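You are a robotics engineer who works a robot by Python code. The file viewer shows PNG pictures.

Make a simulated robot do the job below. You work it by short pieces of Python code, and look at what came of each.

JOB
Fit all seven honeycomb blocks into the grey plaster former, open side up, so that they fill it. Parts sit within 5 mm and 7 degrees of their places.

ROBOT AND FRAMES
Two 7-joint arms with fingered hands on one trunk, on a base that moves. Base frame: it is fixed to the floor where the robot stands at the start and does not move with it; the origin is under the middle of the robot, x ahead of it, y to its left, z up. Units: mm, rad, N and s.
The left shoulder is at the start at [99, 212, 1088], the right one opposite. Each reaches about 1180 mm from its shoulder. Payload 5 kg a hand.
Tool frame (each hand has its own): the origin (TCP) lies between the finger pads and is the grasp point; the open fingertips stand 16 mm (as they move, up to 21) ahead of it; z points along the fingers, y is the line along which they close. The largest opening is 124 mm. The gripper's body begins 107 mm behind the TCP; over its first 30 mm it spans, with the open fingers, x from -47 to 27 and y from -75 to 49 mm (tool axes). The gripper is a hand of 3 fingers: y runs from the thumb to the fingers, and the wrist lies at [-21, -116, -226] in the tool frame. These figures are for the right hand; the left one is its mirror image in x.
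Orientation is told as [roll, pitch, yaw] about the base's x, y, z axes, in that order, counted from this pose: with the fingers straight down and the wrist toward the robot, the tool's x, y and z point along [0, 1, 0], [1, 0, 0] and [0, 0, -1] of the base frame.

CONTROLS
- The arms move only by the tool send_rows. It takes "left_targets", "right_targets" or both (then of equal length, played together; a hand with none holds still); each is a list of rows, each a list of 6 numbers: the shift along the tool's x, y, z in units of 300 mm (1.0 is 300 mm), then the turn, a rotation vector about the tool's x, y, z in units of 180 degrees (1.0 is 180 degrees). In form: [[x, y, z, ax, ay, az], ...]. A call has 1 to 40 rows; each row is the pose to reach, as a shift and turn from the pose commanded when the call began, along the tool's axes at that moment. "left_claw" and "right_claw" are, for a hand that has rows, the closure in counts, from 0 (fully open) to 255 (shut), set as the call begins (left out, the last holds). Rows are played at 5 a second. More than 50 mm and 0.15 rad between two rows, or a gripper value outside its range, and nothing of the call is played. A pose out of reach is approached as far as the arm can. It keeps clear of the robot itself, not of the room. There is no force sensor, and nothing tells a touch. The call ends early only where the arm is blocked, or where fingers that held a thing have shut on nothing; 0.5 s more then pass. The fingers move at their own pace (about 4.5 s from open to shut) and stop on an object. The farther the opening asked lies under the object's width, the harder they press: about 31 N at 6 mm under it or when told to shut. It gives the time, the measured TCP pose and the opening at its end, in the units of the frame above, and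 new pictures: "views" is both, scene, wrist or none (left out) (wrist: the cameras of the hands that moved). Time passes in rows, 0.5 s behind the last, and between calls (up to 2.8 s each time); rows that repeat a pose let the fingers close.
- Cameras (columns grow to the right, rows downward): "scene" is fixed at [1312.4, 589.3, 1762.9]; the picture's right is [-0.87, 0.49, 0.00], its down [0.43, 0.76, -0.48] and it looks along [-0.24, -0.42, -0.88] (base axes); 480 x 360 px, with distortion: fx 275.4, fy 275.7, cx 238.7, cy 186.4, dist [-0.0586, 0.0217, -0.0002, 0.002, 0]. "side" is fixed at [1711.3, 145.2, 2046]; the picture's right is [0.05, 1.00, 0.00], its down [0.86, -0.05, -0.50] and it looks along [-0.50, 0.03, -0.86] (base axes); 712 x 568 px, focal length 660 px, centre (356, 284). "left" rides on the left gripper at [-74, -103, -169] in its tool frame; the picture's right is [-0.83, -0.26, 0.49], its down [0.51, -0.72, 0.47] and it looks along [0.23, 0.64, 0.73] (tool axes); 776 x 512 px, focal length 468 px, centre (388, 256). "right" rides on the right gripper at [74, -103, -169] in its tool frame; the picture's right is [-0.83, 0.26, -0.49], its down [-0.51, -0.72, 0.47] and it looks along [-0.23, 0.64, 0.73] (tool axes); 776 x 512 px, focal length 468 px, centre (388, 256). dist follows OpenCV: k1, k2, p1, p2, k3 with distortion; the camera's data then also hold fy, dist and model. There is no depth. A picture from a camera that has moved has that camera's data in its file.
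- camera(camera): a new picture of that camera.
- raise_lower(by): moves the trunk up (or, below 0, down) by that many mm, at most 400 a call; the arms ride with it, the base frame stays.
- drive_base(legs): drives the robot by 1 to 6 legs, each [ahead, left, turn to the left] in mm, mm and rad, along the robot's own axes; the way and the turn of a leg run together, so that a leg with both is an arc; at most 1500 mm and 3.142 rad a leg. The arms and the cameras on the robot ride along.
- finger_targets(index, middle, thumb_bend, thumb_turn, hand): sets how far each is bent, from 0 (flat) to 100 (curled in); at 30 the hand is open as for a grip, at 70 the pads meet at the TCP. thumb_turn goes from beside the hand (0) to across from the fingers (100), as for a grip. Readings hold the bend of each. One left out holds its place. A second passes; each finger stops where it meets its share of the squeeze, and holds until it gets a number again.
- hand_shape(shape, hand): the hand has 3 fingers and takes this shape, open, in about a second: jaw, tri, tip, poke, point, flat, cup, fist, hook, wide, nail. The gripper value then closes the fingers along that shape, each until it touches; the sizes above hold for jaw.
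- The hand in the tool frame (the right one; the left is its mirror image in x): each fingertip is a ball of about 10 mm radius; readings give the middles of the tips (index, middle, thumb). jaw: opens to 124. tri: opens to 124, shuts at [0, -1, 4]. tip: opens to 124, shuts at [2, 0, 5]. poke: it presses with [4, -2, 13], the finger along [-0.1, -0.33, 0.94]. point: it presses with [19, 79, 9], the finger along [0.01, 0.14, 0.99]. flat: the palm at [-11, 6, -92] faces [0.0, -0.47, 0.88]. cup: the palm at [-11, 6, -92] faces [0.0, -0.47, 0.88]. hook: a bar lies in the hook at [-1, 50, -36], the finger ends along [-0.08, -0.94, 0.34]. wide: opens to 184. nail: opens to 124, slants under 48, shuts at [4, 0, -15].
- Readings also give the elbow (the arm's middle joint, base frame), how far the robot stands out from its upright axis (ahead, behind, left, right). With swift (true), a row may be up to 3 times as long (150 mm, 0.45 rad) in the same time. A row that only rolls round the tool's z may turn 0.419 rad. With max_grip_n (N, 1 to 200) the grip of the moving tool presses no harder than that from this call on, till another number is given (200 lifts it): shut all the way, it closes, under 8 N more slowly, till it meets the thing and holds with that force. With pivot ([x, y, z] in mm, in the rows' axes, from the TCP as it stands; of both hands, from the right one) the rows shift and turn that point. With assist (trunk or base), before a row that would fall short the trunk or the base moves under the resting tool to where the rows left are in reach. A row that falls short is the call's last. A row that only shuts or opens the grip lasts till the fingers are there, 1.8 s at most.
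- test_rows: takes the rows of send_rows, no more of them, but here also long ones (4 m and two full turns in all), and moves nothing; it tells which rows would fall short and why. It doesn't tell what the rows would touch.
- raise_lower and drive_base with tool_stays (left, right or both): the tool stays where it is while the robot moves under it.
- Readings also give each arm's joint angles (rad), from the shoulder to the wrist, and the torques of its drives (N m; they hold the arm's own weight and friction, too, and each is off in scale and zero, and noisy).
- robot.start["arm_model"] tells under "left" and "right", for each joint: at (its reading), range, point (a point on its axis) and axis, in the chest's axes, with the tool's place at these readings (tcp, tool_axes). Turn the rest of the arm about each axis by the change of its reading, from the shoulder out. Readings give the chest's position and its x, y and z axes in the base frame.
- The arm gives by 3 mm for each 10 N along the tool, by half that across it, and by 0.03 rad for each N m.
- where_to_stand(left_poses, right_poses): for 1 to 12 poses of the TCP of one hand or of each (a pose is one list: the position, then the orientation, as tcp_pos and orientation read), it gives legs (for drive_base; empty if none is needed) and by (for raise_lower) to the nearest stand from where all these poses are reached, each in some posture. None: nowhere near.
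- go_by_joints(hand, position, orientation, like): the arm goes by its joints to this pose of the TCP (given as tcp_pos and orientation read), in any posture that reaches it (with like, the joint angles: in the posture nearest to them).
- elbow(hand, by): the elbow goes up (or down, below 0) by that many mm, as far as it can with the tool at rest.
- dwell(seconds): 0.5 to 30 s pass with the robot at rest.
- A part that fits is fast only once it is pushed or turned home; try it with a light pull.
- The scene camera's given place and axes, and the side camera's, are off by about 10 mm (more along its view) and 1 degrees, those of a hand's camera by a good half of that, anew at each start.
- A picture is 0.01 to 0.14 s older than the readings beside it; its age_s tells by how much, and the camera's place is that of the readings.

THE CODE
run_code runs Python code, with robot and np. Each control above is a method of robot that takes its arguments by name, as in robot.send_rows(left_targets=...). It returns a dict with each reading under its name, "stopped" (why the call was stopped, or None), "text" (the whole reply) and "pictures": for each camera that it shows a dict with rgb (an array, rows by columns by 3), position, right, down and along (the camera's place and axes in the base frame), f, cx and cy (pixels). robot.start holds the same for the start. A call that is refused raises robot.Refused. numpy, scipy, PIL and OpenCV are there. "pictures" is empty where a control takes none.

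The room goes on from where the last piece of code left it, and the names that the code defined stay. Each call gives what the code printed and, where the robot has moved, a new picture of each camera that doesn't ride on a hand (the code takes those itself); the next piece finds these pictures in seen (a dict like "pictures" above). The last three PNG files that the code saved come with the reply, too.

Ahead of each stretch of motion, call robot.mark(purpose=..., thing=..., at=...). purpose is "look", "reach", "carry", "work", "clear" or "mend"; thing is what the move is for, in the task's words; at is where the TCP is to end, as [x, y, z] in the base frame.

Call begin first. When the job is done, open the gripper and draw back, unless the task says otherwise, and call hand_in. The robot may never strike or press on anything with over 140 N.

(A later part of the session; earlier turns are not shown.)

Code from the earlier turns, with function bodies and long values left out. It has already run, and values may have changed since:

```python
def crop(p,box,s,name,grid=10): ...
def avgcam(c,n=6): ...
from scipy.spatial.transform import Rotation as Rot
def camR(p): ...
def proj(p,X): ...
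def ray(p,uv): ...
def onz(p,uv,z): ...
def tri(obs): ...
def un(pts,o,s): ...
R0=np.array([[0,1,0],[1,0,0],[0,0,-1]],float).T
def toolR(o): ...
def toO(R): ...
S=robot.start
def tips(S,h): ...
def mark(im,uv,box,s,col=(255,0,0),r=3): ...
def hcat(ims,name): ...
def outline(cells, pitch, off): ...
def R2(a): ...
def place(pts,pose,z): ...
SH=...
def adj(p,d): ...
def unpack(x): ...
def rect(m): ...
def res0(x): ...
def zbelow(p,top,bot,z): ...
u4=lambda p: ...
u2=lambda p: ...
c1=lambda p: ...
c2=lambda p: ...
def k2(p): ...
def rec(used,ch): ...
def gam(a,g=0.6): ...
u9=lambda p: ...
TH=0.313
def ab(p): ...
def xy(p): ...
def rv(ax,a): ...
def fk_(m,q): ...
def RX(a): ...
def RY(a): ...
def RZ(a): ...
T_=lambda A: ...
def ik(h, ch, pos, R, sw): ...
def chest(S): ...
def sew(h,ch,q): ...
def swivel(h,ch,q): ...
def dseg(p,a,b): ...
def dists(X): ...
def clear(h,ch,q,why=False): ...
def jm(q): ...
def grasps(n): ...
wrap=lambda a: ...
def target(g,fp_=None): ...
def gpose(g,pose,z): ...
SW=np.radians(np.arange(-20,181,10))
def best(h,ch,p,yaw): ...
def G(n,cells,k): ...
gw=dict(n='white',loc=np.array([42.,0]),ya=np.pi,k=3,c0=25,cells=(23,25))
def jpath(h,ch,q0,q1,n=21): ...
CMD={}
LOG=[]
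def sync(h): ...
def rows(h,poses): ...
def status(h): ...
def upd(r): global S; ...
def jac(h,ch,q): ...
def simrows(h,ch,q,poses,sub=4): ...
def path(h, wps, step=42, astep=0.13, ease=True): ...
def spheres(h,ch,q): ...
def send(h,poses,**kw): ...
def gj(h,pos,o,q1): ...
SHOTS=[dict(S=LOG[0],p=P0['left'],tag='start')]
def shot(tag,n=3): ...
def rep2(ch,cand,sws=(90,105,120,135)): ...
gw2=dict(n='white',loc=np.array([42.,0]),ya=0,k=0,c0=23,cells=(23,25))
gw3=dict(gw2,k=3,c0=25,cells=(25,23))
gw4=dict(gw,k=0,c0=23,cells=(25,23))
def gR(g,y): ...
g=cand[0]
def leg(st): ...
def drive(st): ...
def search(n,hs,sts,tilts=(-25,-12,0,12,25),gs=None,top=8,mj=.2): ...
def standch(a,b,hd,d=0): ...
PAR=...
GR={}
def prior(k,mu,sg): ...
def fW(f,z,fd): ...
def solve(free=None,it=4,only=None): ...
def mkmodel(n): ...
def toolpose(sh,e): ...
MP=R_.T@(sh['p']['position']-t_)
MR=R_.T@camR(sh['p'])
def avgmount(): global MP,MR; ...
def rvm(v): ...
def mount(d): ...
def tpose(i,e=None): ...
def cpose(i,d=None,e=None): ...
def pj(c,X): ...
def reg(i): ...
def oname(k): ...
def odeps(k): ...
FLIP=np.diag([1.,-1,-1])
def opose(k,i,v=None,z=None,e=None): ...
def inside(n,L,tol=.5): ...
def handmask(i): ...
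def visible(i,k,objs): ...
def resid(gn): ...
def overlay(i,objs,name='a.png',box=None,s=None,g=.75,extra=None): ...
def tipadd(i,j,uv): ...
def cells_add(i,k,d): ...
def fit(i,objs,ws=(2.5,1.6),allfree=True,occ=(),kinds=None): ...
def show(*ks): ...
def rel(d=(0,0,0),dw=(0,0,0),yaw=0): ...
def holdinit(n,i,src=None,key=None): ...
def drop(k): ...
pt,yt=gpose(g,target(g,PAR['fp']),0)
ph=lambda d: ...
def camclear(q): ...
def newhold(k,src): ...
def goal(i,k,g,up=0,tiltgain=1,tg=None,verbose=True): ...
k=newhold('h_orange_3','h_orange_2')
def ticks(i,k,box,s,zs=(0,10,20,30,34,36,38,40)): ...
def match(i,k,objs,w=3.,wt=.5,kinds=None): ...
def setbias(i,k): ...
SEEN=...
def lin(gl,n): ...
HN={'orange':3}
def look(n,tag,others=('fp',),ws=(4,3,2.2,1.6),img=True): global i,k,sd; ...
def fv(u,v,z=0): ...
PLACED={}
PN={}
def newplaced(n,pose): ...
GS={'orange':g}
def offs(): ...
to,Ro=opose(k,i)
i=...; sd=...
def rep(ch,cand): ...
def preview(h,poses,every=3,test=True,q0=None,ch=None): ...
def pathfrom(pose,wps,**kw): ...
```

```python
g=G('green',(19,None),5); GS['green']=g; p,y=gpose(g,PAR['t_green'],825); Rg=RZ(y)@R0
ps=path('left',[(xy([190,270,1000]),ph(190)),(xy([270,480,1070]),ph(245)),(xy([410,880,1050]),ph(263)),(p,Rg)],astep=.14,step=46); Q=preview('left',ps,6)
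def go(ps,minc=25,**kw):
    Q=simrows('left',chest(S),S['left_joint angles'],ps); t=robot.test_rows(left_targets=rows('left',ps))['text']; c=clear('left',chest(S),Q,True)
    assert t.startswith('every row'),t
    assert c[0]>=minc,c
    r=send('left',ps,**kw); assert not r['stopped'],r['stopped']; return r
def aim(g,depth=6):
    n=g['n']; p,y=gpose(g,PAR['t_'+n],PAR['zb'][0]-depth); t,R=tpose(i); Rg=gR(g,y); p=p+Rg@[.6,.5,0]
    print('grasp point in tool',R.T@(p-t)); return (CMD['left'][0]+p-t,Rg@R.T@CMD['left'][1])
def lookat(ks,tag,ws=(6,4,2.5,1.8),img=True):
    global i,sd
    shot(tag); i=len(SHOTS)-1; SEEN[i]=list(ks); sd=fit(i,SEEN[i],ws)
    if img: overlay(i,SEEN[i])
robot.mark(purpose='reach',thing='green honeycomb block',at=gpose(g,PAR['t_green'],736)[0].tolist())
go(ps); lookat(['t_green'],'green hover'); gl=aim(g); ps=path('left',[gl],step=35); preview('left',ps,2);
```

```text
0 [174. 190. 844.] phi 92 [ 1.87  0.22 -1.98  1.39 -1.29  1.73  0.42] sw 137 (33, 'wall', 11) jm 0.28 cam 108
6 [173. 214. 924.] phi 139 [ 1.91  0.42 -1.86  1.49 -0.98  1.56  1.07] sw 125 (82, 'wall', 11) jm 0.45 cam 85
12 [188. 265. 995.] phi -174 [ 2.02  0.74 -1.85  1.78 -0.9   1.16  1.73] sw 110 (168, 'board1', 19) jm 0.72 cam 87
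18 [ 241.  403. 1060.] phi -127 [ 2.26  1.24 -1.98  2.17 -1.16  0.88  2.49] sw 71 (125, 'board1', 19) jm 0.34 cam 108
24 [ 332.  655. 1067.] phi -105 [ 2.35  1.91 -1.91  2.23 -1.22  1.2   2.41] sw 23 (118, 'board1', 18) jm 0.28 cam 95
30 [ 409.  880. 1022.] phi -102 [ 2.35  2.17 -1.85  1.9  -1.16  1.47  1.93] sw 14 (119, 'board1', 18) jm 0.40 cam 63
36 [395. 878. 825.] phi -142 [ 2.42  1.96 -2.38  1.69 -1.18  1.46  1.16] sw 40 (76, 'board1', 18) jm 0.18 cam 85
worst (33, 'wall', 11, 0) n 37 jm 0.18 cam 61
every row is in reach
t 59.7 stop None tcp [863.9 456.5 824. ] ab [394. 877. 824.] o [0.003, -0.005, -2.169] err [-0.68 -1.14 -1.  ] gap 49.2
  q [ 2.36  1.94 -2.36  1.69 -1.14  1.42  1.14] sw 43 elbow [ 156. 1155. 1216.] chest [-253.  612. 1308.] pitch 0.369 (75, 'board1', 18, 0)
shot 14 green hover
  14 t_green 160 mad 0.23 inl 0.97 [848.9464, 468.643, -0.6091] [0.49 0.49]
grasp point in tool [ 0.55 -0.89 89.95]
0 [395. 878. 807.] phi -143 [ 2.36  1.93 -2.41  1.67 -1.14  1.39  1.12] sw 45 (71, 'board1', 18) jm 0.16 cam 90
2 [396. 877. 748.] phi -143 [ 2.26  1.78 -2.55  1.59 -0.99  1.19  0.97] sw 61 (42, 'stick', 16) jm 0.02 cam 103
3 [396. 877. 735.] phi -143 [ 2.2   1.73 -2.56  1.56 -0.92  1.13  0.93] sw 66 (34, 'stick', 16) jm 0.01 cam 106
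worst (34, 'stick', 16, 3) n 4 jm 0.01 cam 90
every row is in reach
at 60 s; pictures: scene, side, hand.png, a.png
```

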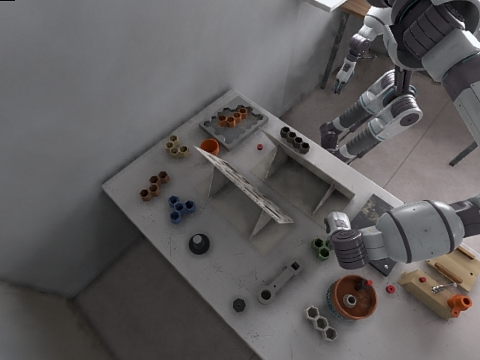

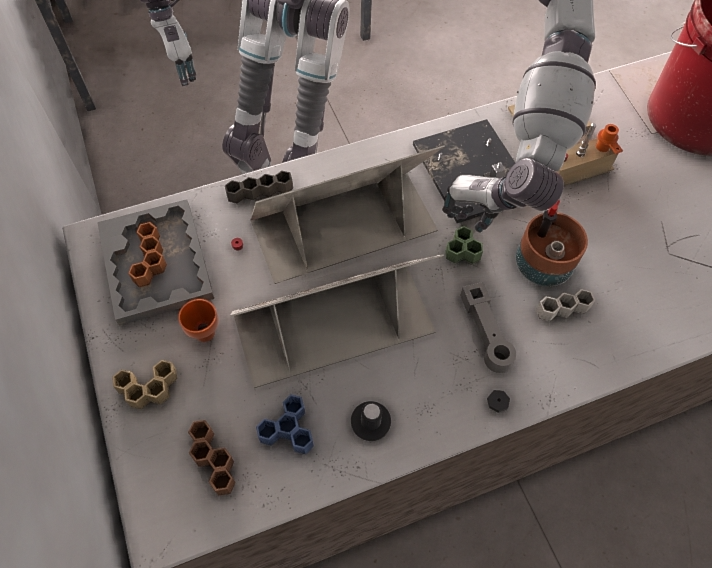

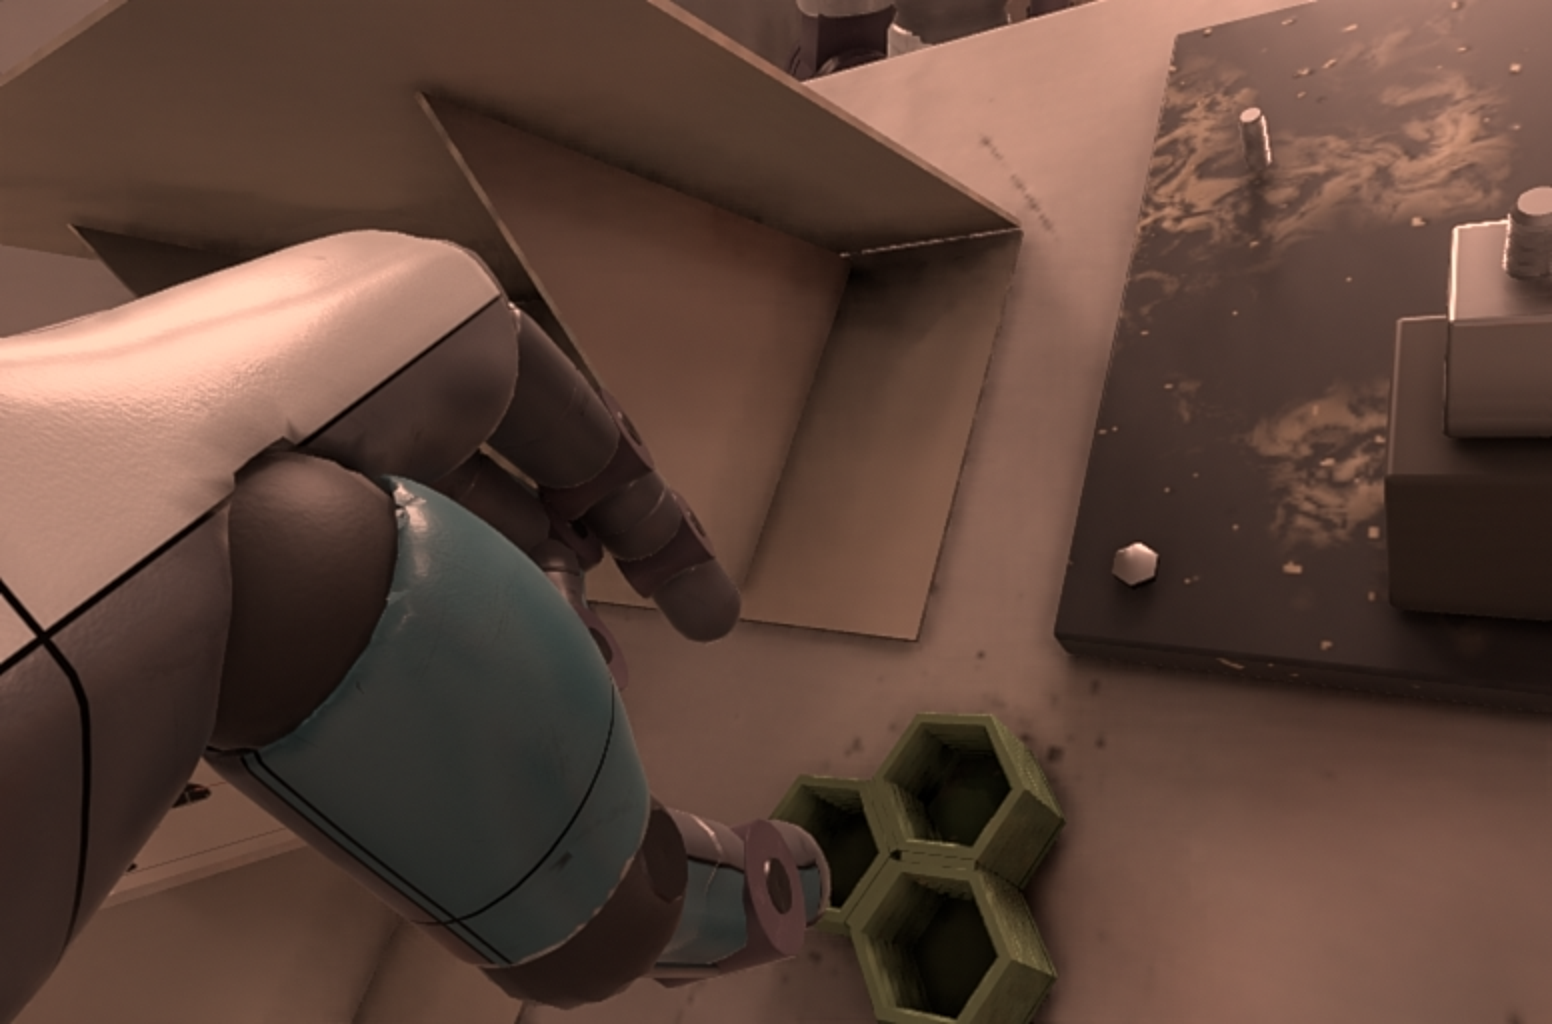

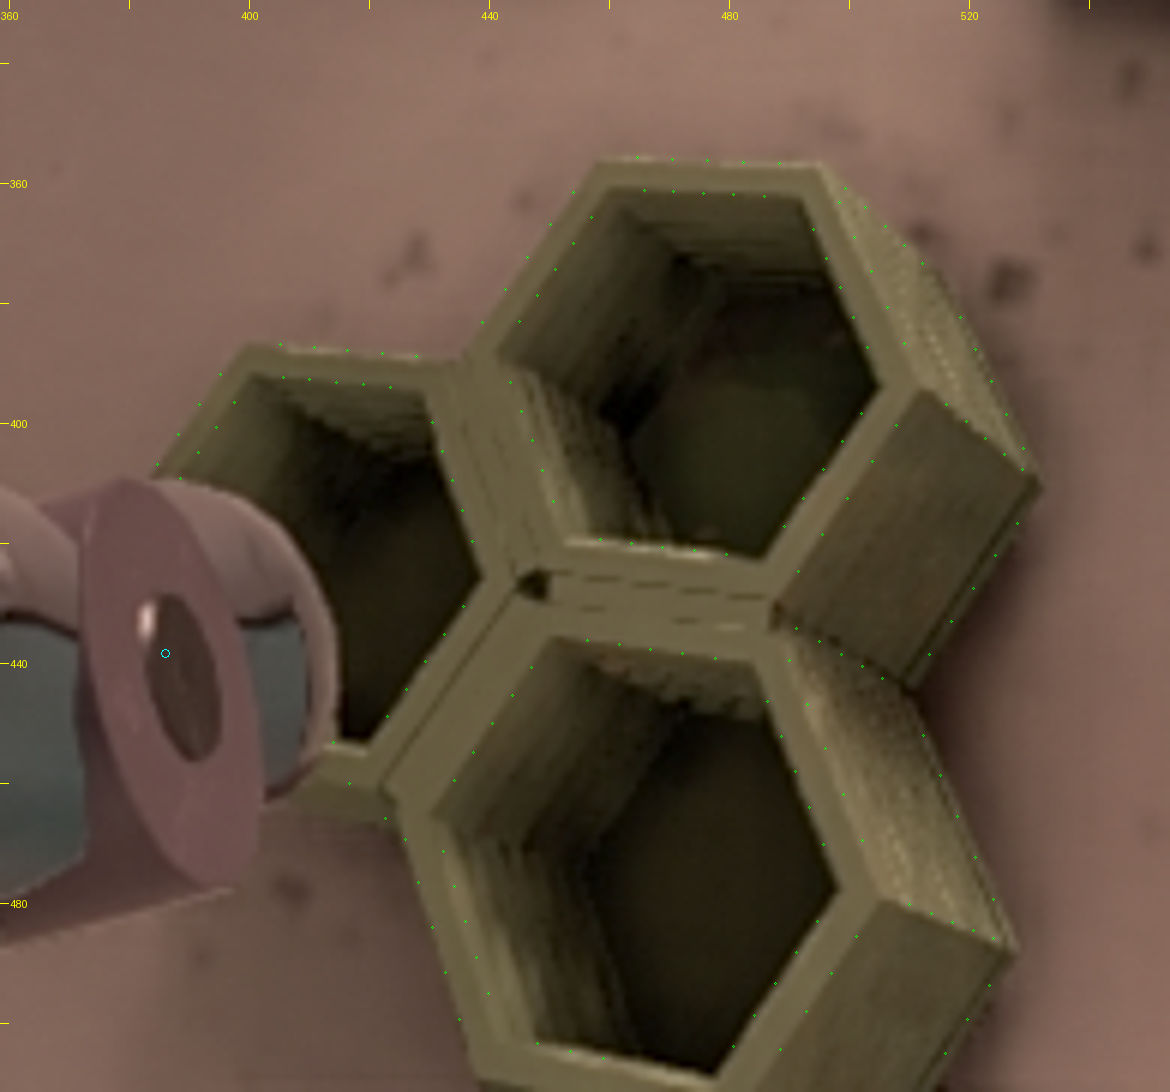

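```python
def down(gl,hs):
    p0,Rc=CMD['left']; H=p0[2]-gl[0][2]; hs=[h for h in hs if h<H-8]; dr=Rot.from_matrix(gl[1]@Rc.T).as_rotvec(); out=[]
    for j,h in enumerate(hs):
        t=min(1,(j+1)/2) if len(hs)>3 else 1; out.append((np.r_[(p0+(gl[0]-p0)*t)[:2],gl[0][2]+h],rvm(dr*t)@Rc))
    return out
gl=aim(g,6); gl=(gl[0]+gl[1]@[0,-2.3,0],gl[1]); ps=down(gl,[70,45,27,16,8,0])
go(ps,left_claw=172); print(S['left_fingertips'],S['left_joint torques']); lookat(['t_green'],'green down',(3,2.5,1.8)); aim(g,6); show('e%d'%i)
```

```text
grasp point in tool [ 0.55 -0.89 89.95]
t 61.3 stop None tcp [867.3 460.8 735.3] ab [399. 880. 735.] o [-0.003, 0.004, -2.185] err [0.38 1.27 0.24] gap 37.2
  q [ 2.04  1.7  -2.44  1.55 -0.87  1.1   0.89] sw 69 elbow [ 235. 1099. 1270.] chest [-253.  612. 1308.] pitch 0.369 (31, 'stick', 16, 0)
[[-0.6, 28.9, 3.9], [12.6, -4.2, -57.1], [-0.6, -31.0, 4.3]] [5.99, -4.48, 9.68, -3.15, 0.55, 0.33, 0.12]
shot 15 green down
  15 t_green 44 mad 0.40 inl 0.75 [848.9179, 468.747, -0.6109] [0.43 0.44]
grasp point in tool [ 2.49  5.82 -1.98]
e15 [ 0.02 -0.06  0.01  0.01  0.01  0.03] +- [0.32 0.34 0.37 1.2  1.2  1.2 ]
at 61 s; pictures: scene, side, hand.png, a.png
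```

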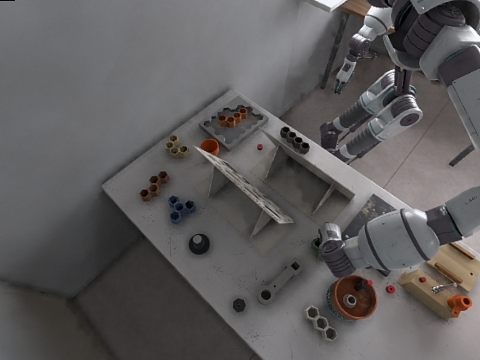

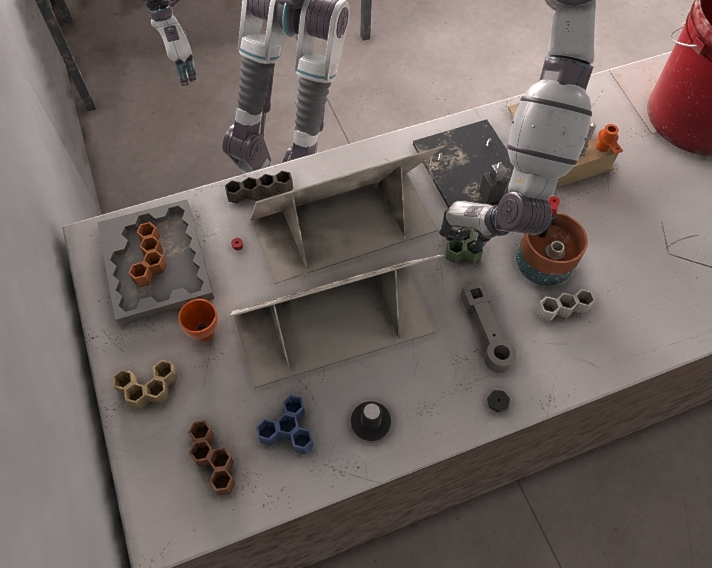

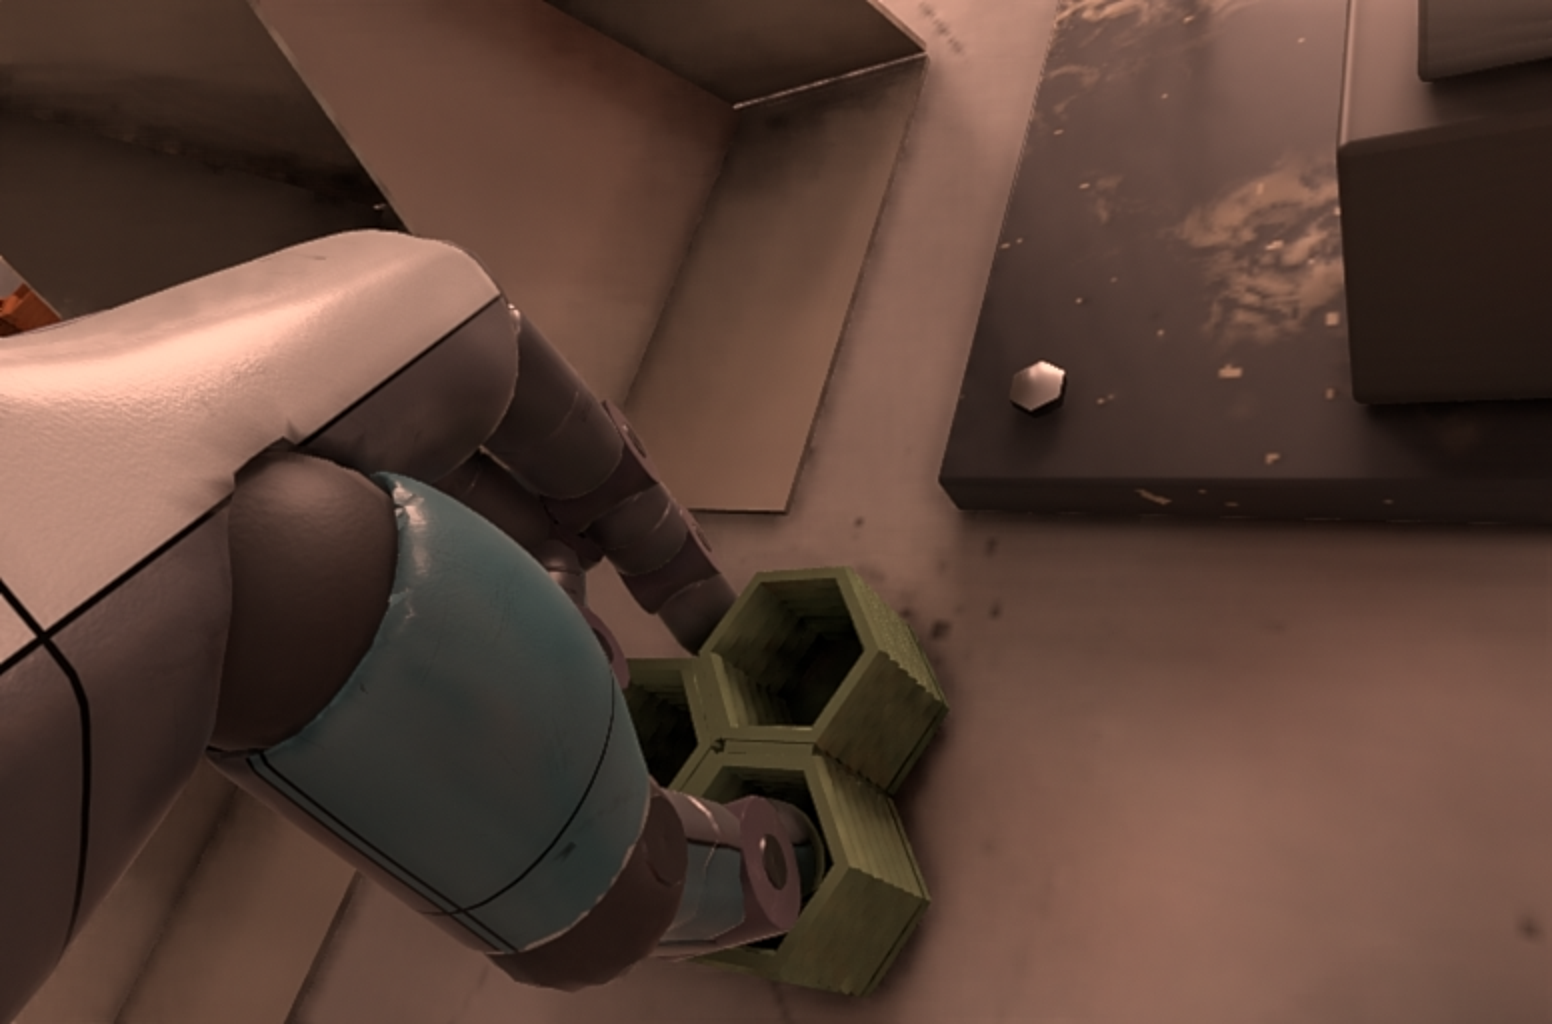

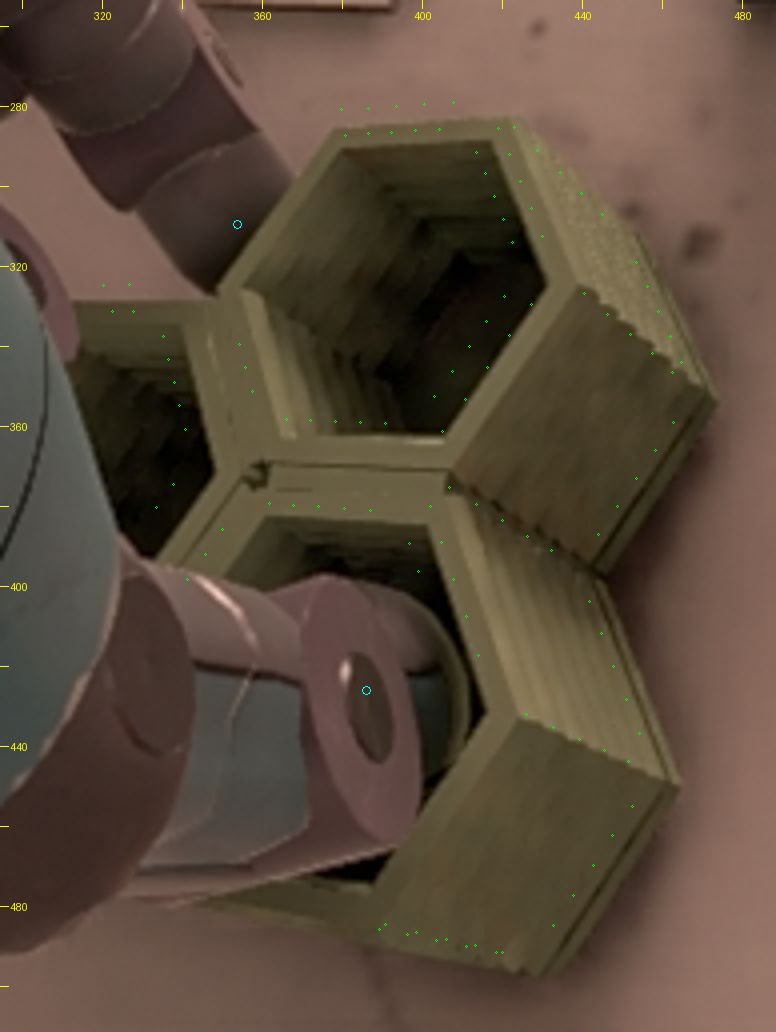

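```python
GR.pop('m15_t_green')
def downfit(n,others=()):
    global sd
    kk='t_%s_d%d'%(n,i); PAR[kk]=PAR['t_'+n].copy(); prior(kk,PAR[kk],[3,3,.05]); SEEN[i]=[kk]+list(others); sd=fit(i,SEEN[i],(9,7,5,3,2.5,2)); setbias(i,kk)
    t,R=tpose(i); p,y=gpose(GS[n],PAR[kk],PAR['zb'][0]); print('grasp point (top) in tool',R.T@(p-t),'moved',PAR[kk]-PAR['t_'+n]); HN[n]=0; holdinit(n,i,kk,'h_%s_0'%n); overlay(i,[kk],'b.png'); return kk
downfit('green')
def shut(force=25):
    send('left',[rel()],left_claw=255,max_grip_n=force); print(S['left_fingertips'],S['left_bend'])
```

```text
15 t_green_d15 122 mad 0.28 inl 0.93 [849.0254, 472.2247, -0.6087] [0.52 0.61]
grasp point (top) in tool [-0.03  2.33 -7.92] moved [0.06 3.61 0.  ]
at 61 s; pictures: b.png
```

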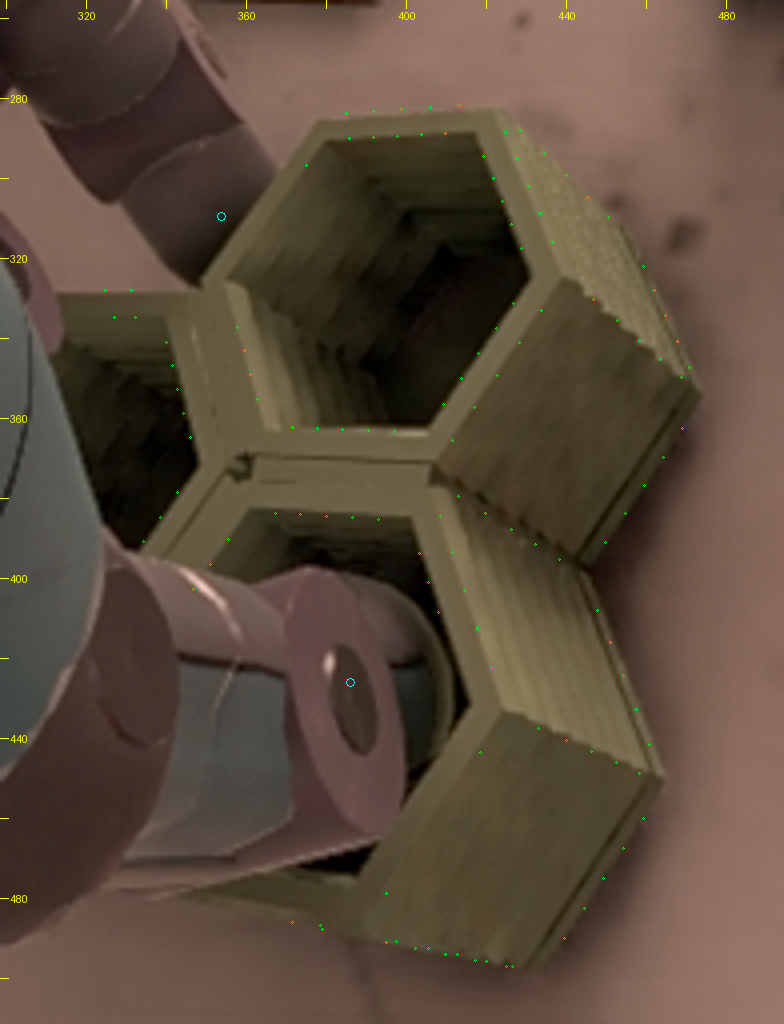

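```python
def reg(i):
    k='e%d'%i
    if k not in PAR: PAR[k]=np.zeros(6)
    prior(k,np.zeros(6),[.7,.7,.7,1.6,1.6,1.6]); return k
for j in SEEN: reg(j)
sd=fit(15,SEEN[15],(2.5,2)); setbias(15,'t_green_d15')
for j in SEEN:
    t,R=tpose(j); t2,R2_=toolpose(SHOTS[j],np.zeros(6)); print(j,'vs cam',PAR['e%d'%j],'vs reading',t-t2,Rot.from_matrix(R@R2_.T).as_rotvec()*1000)
shut(); look('green','shut',others=(),ws=(7,5,3,2.2,1.6))
p0=CMD['left'][0]; pt,yt=gpose(g,target(g,PAR['fp']),0)
ps=path('left',[(p0+[0,0,70],CMD['left'][1]),(xy([415,880,1050]),ph(263)),(xy([270,480,1075]),ph(245)),(xy([175,220,1000]),ph(212)),(pt+[0,0,830],RZ(yt)@R0)],astep=.14,step=46); Q=preview('left',ps,3)
```

```text
15 t_green_d15 122 mad 0.29 inl 0.93 [849.0487, 472.0942, -0.6088] [0.76 0.85]
2 vs cam [-0.24 -0.15 -0.15  0.05  0.94 -1.02] vs reading [ 0.03  0.01 -0.73] [-1.05  2.03  0.88]
4 vs cam [ 0.17 -0.3   0.55 -0.97 -0.15 -0.68] vs reading [-0.74  0.39 -0.24] [-0.84 -2.21 -0.39]
5 vs cam [ 0.02 -0.22  0.25 -0.2   0.03 -0.22] vs reading [-0.78  0.04  0.15] [-0.54 -0.55 -0.31]
6 vs cam [ 0.22  0.21  0.01  0.03 -0.06  0.39] vs reading [-1.21 -1.7  -0.23] [-0.19  0.63  1.25]
7 vs cam [ 0.18  0.24 -0.06  0.14 -0.02  0.32] vs reading [-1.27 -1.61 -0.23] [-0.65  0.42  1.74]
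9 vs cam [ 0.19  0.19 -0.43 -0.09 -0.33  0.69] vs reading [ 0.3  -0.02 -0.05] [-1.46  0.67  0.79]
10 vs cam [-0.04 -0.73 -0.7  -0.61  0.33  0.57] vs reading [-0.14  0.36 -0.15] [ 1.61 -0.08  1.37]
11 vs cam [ 0.19 -0.3   0.19  0.64 -0.71  0.77] vs reading [ 0.1  -0.86  0.  ] [1.58 1.06 2.18]
12 vs cam [-0.93  0.55  0.49 -0.26  0.6   0.26] vs reading [ 0.58 -0.05 -0.28] [-1.57 -0.4   1.33]
13 vs cam [ 0.4   0.51  0.49  0.37  0.5  -1.36] vs reading [ 1.   -0.46  0.57] [ 0.5   0.68 -0.8 ]
14 vs cam [-0.6   0.36 -0.19  0.07  0.2   0.08] vs reading [ 1.12 -0.41  2.02] [ 1.26 -1.01  0.57]
15 vs cam [-0.01 -0.18  0.07 -0.16  0.07  0.02] vs reading [ 0.32  1.23 -1.03] [ 0.44 -0.63 -1.21]
t 62.6 stop None tcp [867.8 462.4 734. ] ab [400. 881. 734.] o [-0.001, 0.004, -2.186] err [ 0.88  2.87 -1.06] gap 27.1
  q [ 2.04  1.69 -2.44  1.55 -0.86  1.1   0.89] sw 69 elbow [ 234. 1099. 1271.] chest [-253.  612. 1308.] pitch 0.369 (31, 'stick', 16, 0)
[[-2.6, 22.4, 5.0], [13.8, -4.8, -65.6], [-0.2, -25.8, 2.5]] [61.0, 97.0, 60.0, 100.0]
shot 16 green shut
  16 h_green_1 115 mad 0.11 inl 0.94 [-21.998, 0.5439, -7.9806, -0.0112, 0.0045, 0.0515] [0.47 0.54]
0 [398. 879. 760.] phi -143 [ 2.04  1.75 -2.37  1.6  -0.93  1.16  0.95] sw 64 (49, 'stick', 16) jm 0.20 cam 105
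3 [401. 879. 893.] phi -133 [ 2.06  1.96 -2.03  1.76 -1.03  1.38  1.28] sw 43 (63, 'board1', 18) jm 0.54 cam 84
6 [410. 880. 997.] phi -110 [ 2.05  2.09 -1.79  1.86 -1.02  1.35  1.7 ] sw 29 (101, 'board1', 18) jm 0.47 cam 73
9 [ 396.  827. 1062.] phi -99 [ 2.04  2.11 -1.65  2.01 -1.05  1.27  2.04] sw 24 (141, 'board1', 18) jm 0.45 cam 81
12 [ 350.  702. 1070.] phi -104 [ 2.02  1.96 -1.64  2.18 -1.11  1.15  2.26] sw 27 (126, 'board1', 18) jm 0.33 cam 94
15 [ 305.  576. 1074.] phi -109 [ 2.01  1.72 -1.64  2.27 -1.2   1.04  2.49] sw 35 (122, 'board1', 18) jm 0.24 cam 104
18 [ 259.  451. 1074.] phi -118 [ 2.    1.41 -1.64  2.24 -1.28  0.97  2.64] sw 52 (131, 'board1', 18) jm 0.27 cam 108
21 [ 215.  327. 1049.] phi -134 [ 1.95  1.06 -1.65  2.08 -1.22  0.97  2.5 ] sw 82 (138, 'board1', 19) jm 0.44 cam 106
24 [173. 214. 995.] phi -148 [ 1.87  0.75 -1.65  1.83 -1.18  0.99  2.28] sw 104 (185, 'wall', 18) jm 0.68 cam 102
27 [148. 150. 881.] phi -152 [ 1.73  0.57 -1.69  1.62 -1.22  0.93  2.14] sw 109 (106, 'board1', 8) jm 0.86 cam 103
29 [143. 137. 830.] phi -152 [ 1.67  0.52 -1.7   1.54 -1.23  0.9   2.09] sw 109 (75, 'board1', 8) jm 0.86 cam 103
worst (49, 'stick', 16, 0) n 30 jm 0.20 cam 73
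every row is in reach
at 63 s; pictures: scene, side, hand.png, a.png
```

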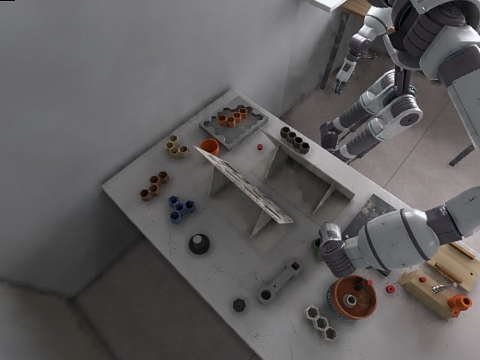

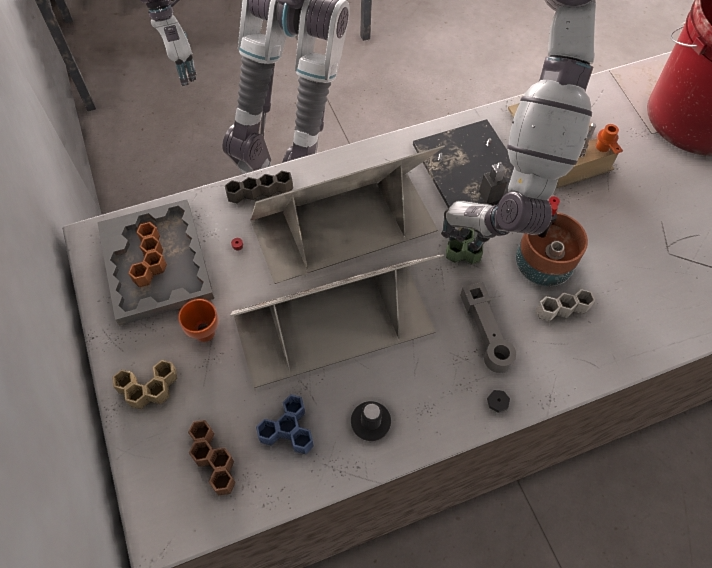

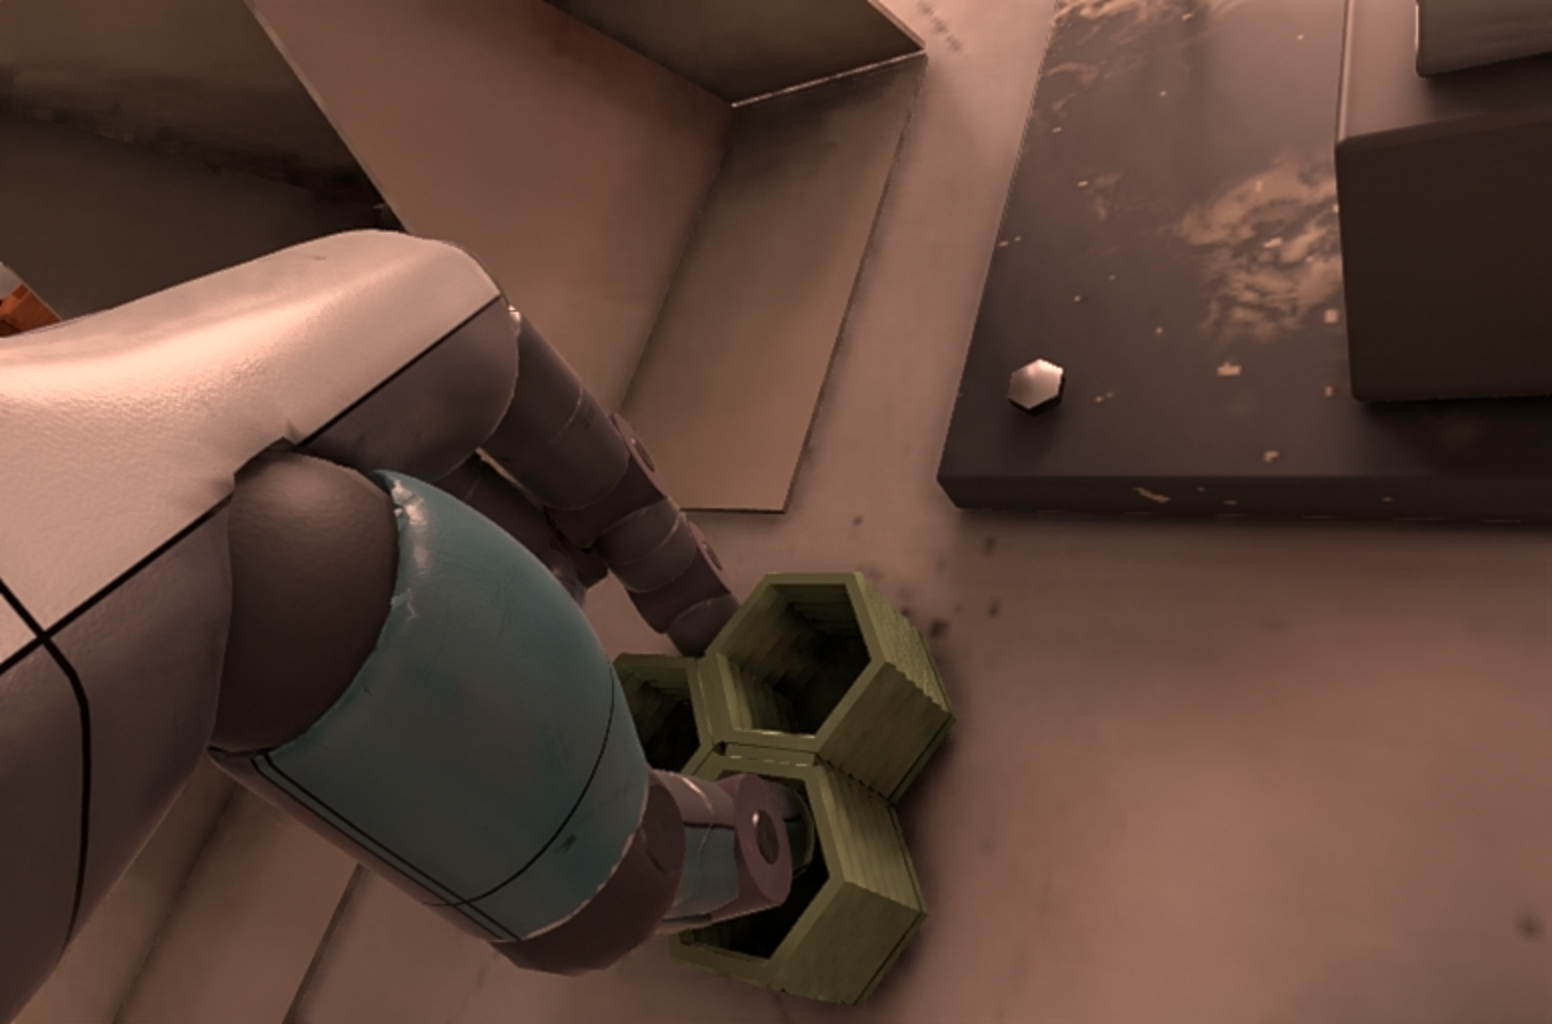

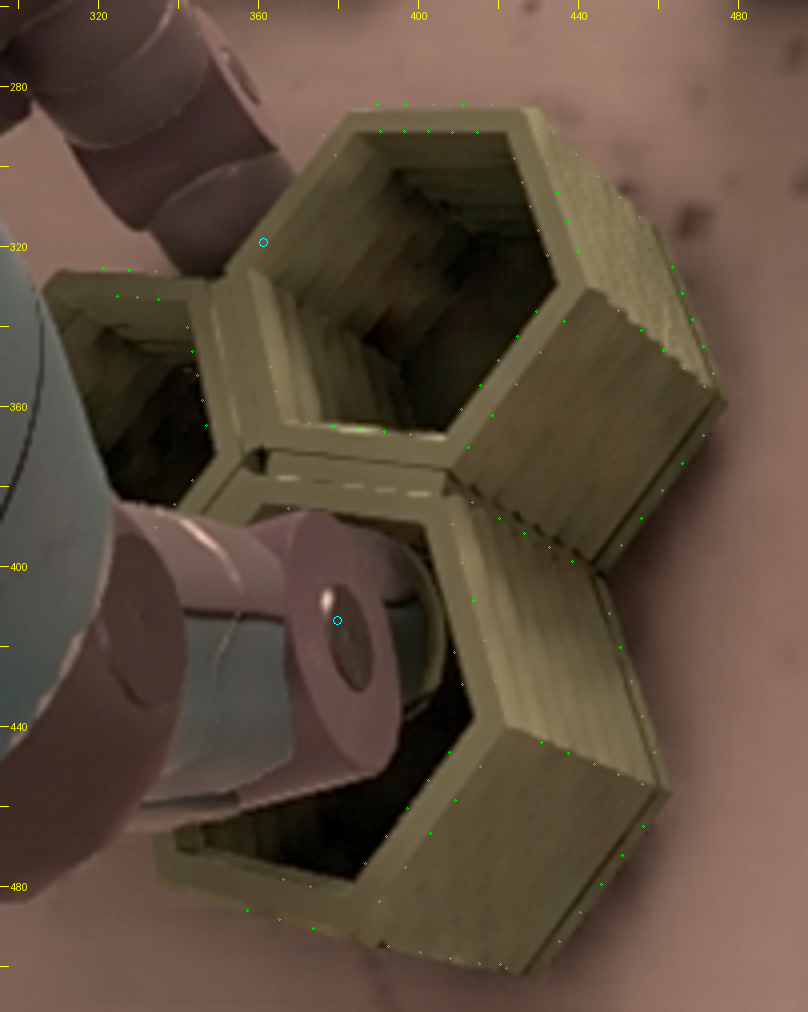

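```python
def tpose(i,e=None):
    sh=SHOTS[i]; e=PAR.get('e%d'%i,np.zeros(6)) if e is None else e
    if 'nom' not in sh:
        R=camR(sh['p'])@MR.T; t=sh['p']['position']-R@MP; t2,R2_=toolpose(sh,np.zeros(6))
        sh['nom']=((t+t2)/2,rvm(Rot.from_matrix(R2_@R.T).as_rotvec()/2)@R)
    t,R=sh['nom']; return t+e[:3],rvm(e[3:]/1000)@R
def reg(i):
    k='e%d'%i
    if k not in PAR: PAR[k]=np.zeros(6)
    prior(k,np.zeros(6),[.5,.5,.5,1.1,1.1,1.1]); return k
m0=mount(PAR['left']); avgmount(); PAR['left']=np.r_[MR.T@(m0[0]-MP),np.degrees(Rot.from_matrix(MR.T@m0[1]).as_rotvec())]
for j in SEEN: reg(j)
sd=solve(it=5); show('left','zb','zp','fz','fp')
robot.mark(purpose='carry',thing='green honeycomb block',at=(pt+[0,0,746]).tolist())
ps=path('left',[(p0+[0,0,70],CMD['left'][1]),(xy([415,880,1050]),ph(263)),(xy([270,480,1075]),ph(245)),(xy([175,220,1000]),ph(212))],astep=.14,step=46)
go(ps)
def gjto(pos,R,sw,minc=25):
    ch=chest(S);q0=np.array(S['left_joint angles']); Q=ik('left',ch,pos,R,np.radians(sw))[:,0]; Q=Q[jm(Q)>.08]; q1=Q[np.abs(Q-q0).sum(1).argmin()]
    Qj,E,Pt,Rt=jpath('left',ch,q0,q1); print(q1,'cam',camclear(Qj).min()); assert clear('left',ch,Qj).min()>minc and Pt[:,2].min()>min(pos[2],Pt[0,2])-8
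    r=gj('left',pos,toO(R),q1); assert not r['stopped']; return r
def heldpose(k,g,up,tg=None):
    v=PAR[k]; tg=target(g,PAR['fp']) if tg is None else tg; R=RZ(tg[2])@(rvm(np.r_[v[3:5],0])@RZ(v[5])@FLIP).T
    return np.r_[tg[:2],PAR['zp'][0]+up]-R@v[:3],R
gjto(*heldpose(k,g,65),130); print(S['left_fingertips'])
look('green','hover',others=['fp']+list(PLACED.values()),ws=(6,4,3,2.2,1.6)); gl=goal(i,k,g,45); offs()
```

```text
left [ 5.94 -2.11 -2.97  0.31  0.02  0.17] +- [0.44 0.46 0.52 0.06 0.06 0.07]
zb [742.] +- [0.6]
zp [752.86] +- [0.85]
fz [731.] +- [0.53]
fp [ 747.6  -222.33    0.27] +- [0.36 0.38 0.  ]
t 68.1 stop None tcp [ 855.9 -235.9  999.7] ab [ 173.  220. 1000.] o [-0.001, -0.001, -2.273] err [-1.86 -0.1  -0.3 ] gap 27.1
  q [ 1.76  0.77 -1.5   1.85 -1.25  1.08  2.32] sw 97 elbow [ 386.  694. 1238.] chest [-253.  613. 1308.] pitch 0.371 (178, 'board1', 8, 0)
clear (108, 'wall', 18, 20) dev 28.0 minz 810.0
[ 1.91  0.43 -2.11  1.52 -0.86  0.63  1.94] cam 99.26316850771909
t 70.1 stop None tcp [ 854.4 -324.9  809.7] ab [144. 136. 810.] o [-0.004, 0.01, -2.294] err [-0.27 -0.25 -0.  ] gap 27.1
  q [ 1.9   0.43 -2.11  1.52 -0.87  0.63  1.94] sw 130 elbow [ 346.  540. 1265.] chest [-253.  613. 1309.] pitch 0.366 (107, 'wall', 18, 0)
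[[-2.0, 21.0, 5.1], [12.7, -3.3, -71.3], [-0.2, -26.2, 2.8]]
shot 17 green hover
  17 h_green_2 118 mad 0.10 inl 0.99 [-22.2692, 0.6422, -8.7292, -0.006, -0.0015, 0.0393] [0.39 0.46]
  17 fp 149 mad 0.12 inl 0.93 [747.5164, -222.3068, 0.2735] [0.25 0.28]
  17 p_orange_0 138 mad 0.17 inl 0.96 [918.7985, -286.5192, 2.3689] [0.3  0.33]
block off (former axes) [-0.05  0.01] height over seat 65.6 rot deg [-0.4  -0.05 -0.59]
   orange off [0.54 0.98] deg 0.06
at 70 s; pictures: scene, side, hand.png, a.png
```

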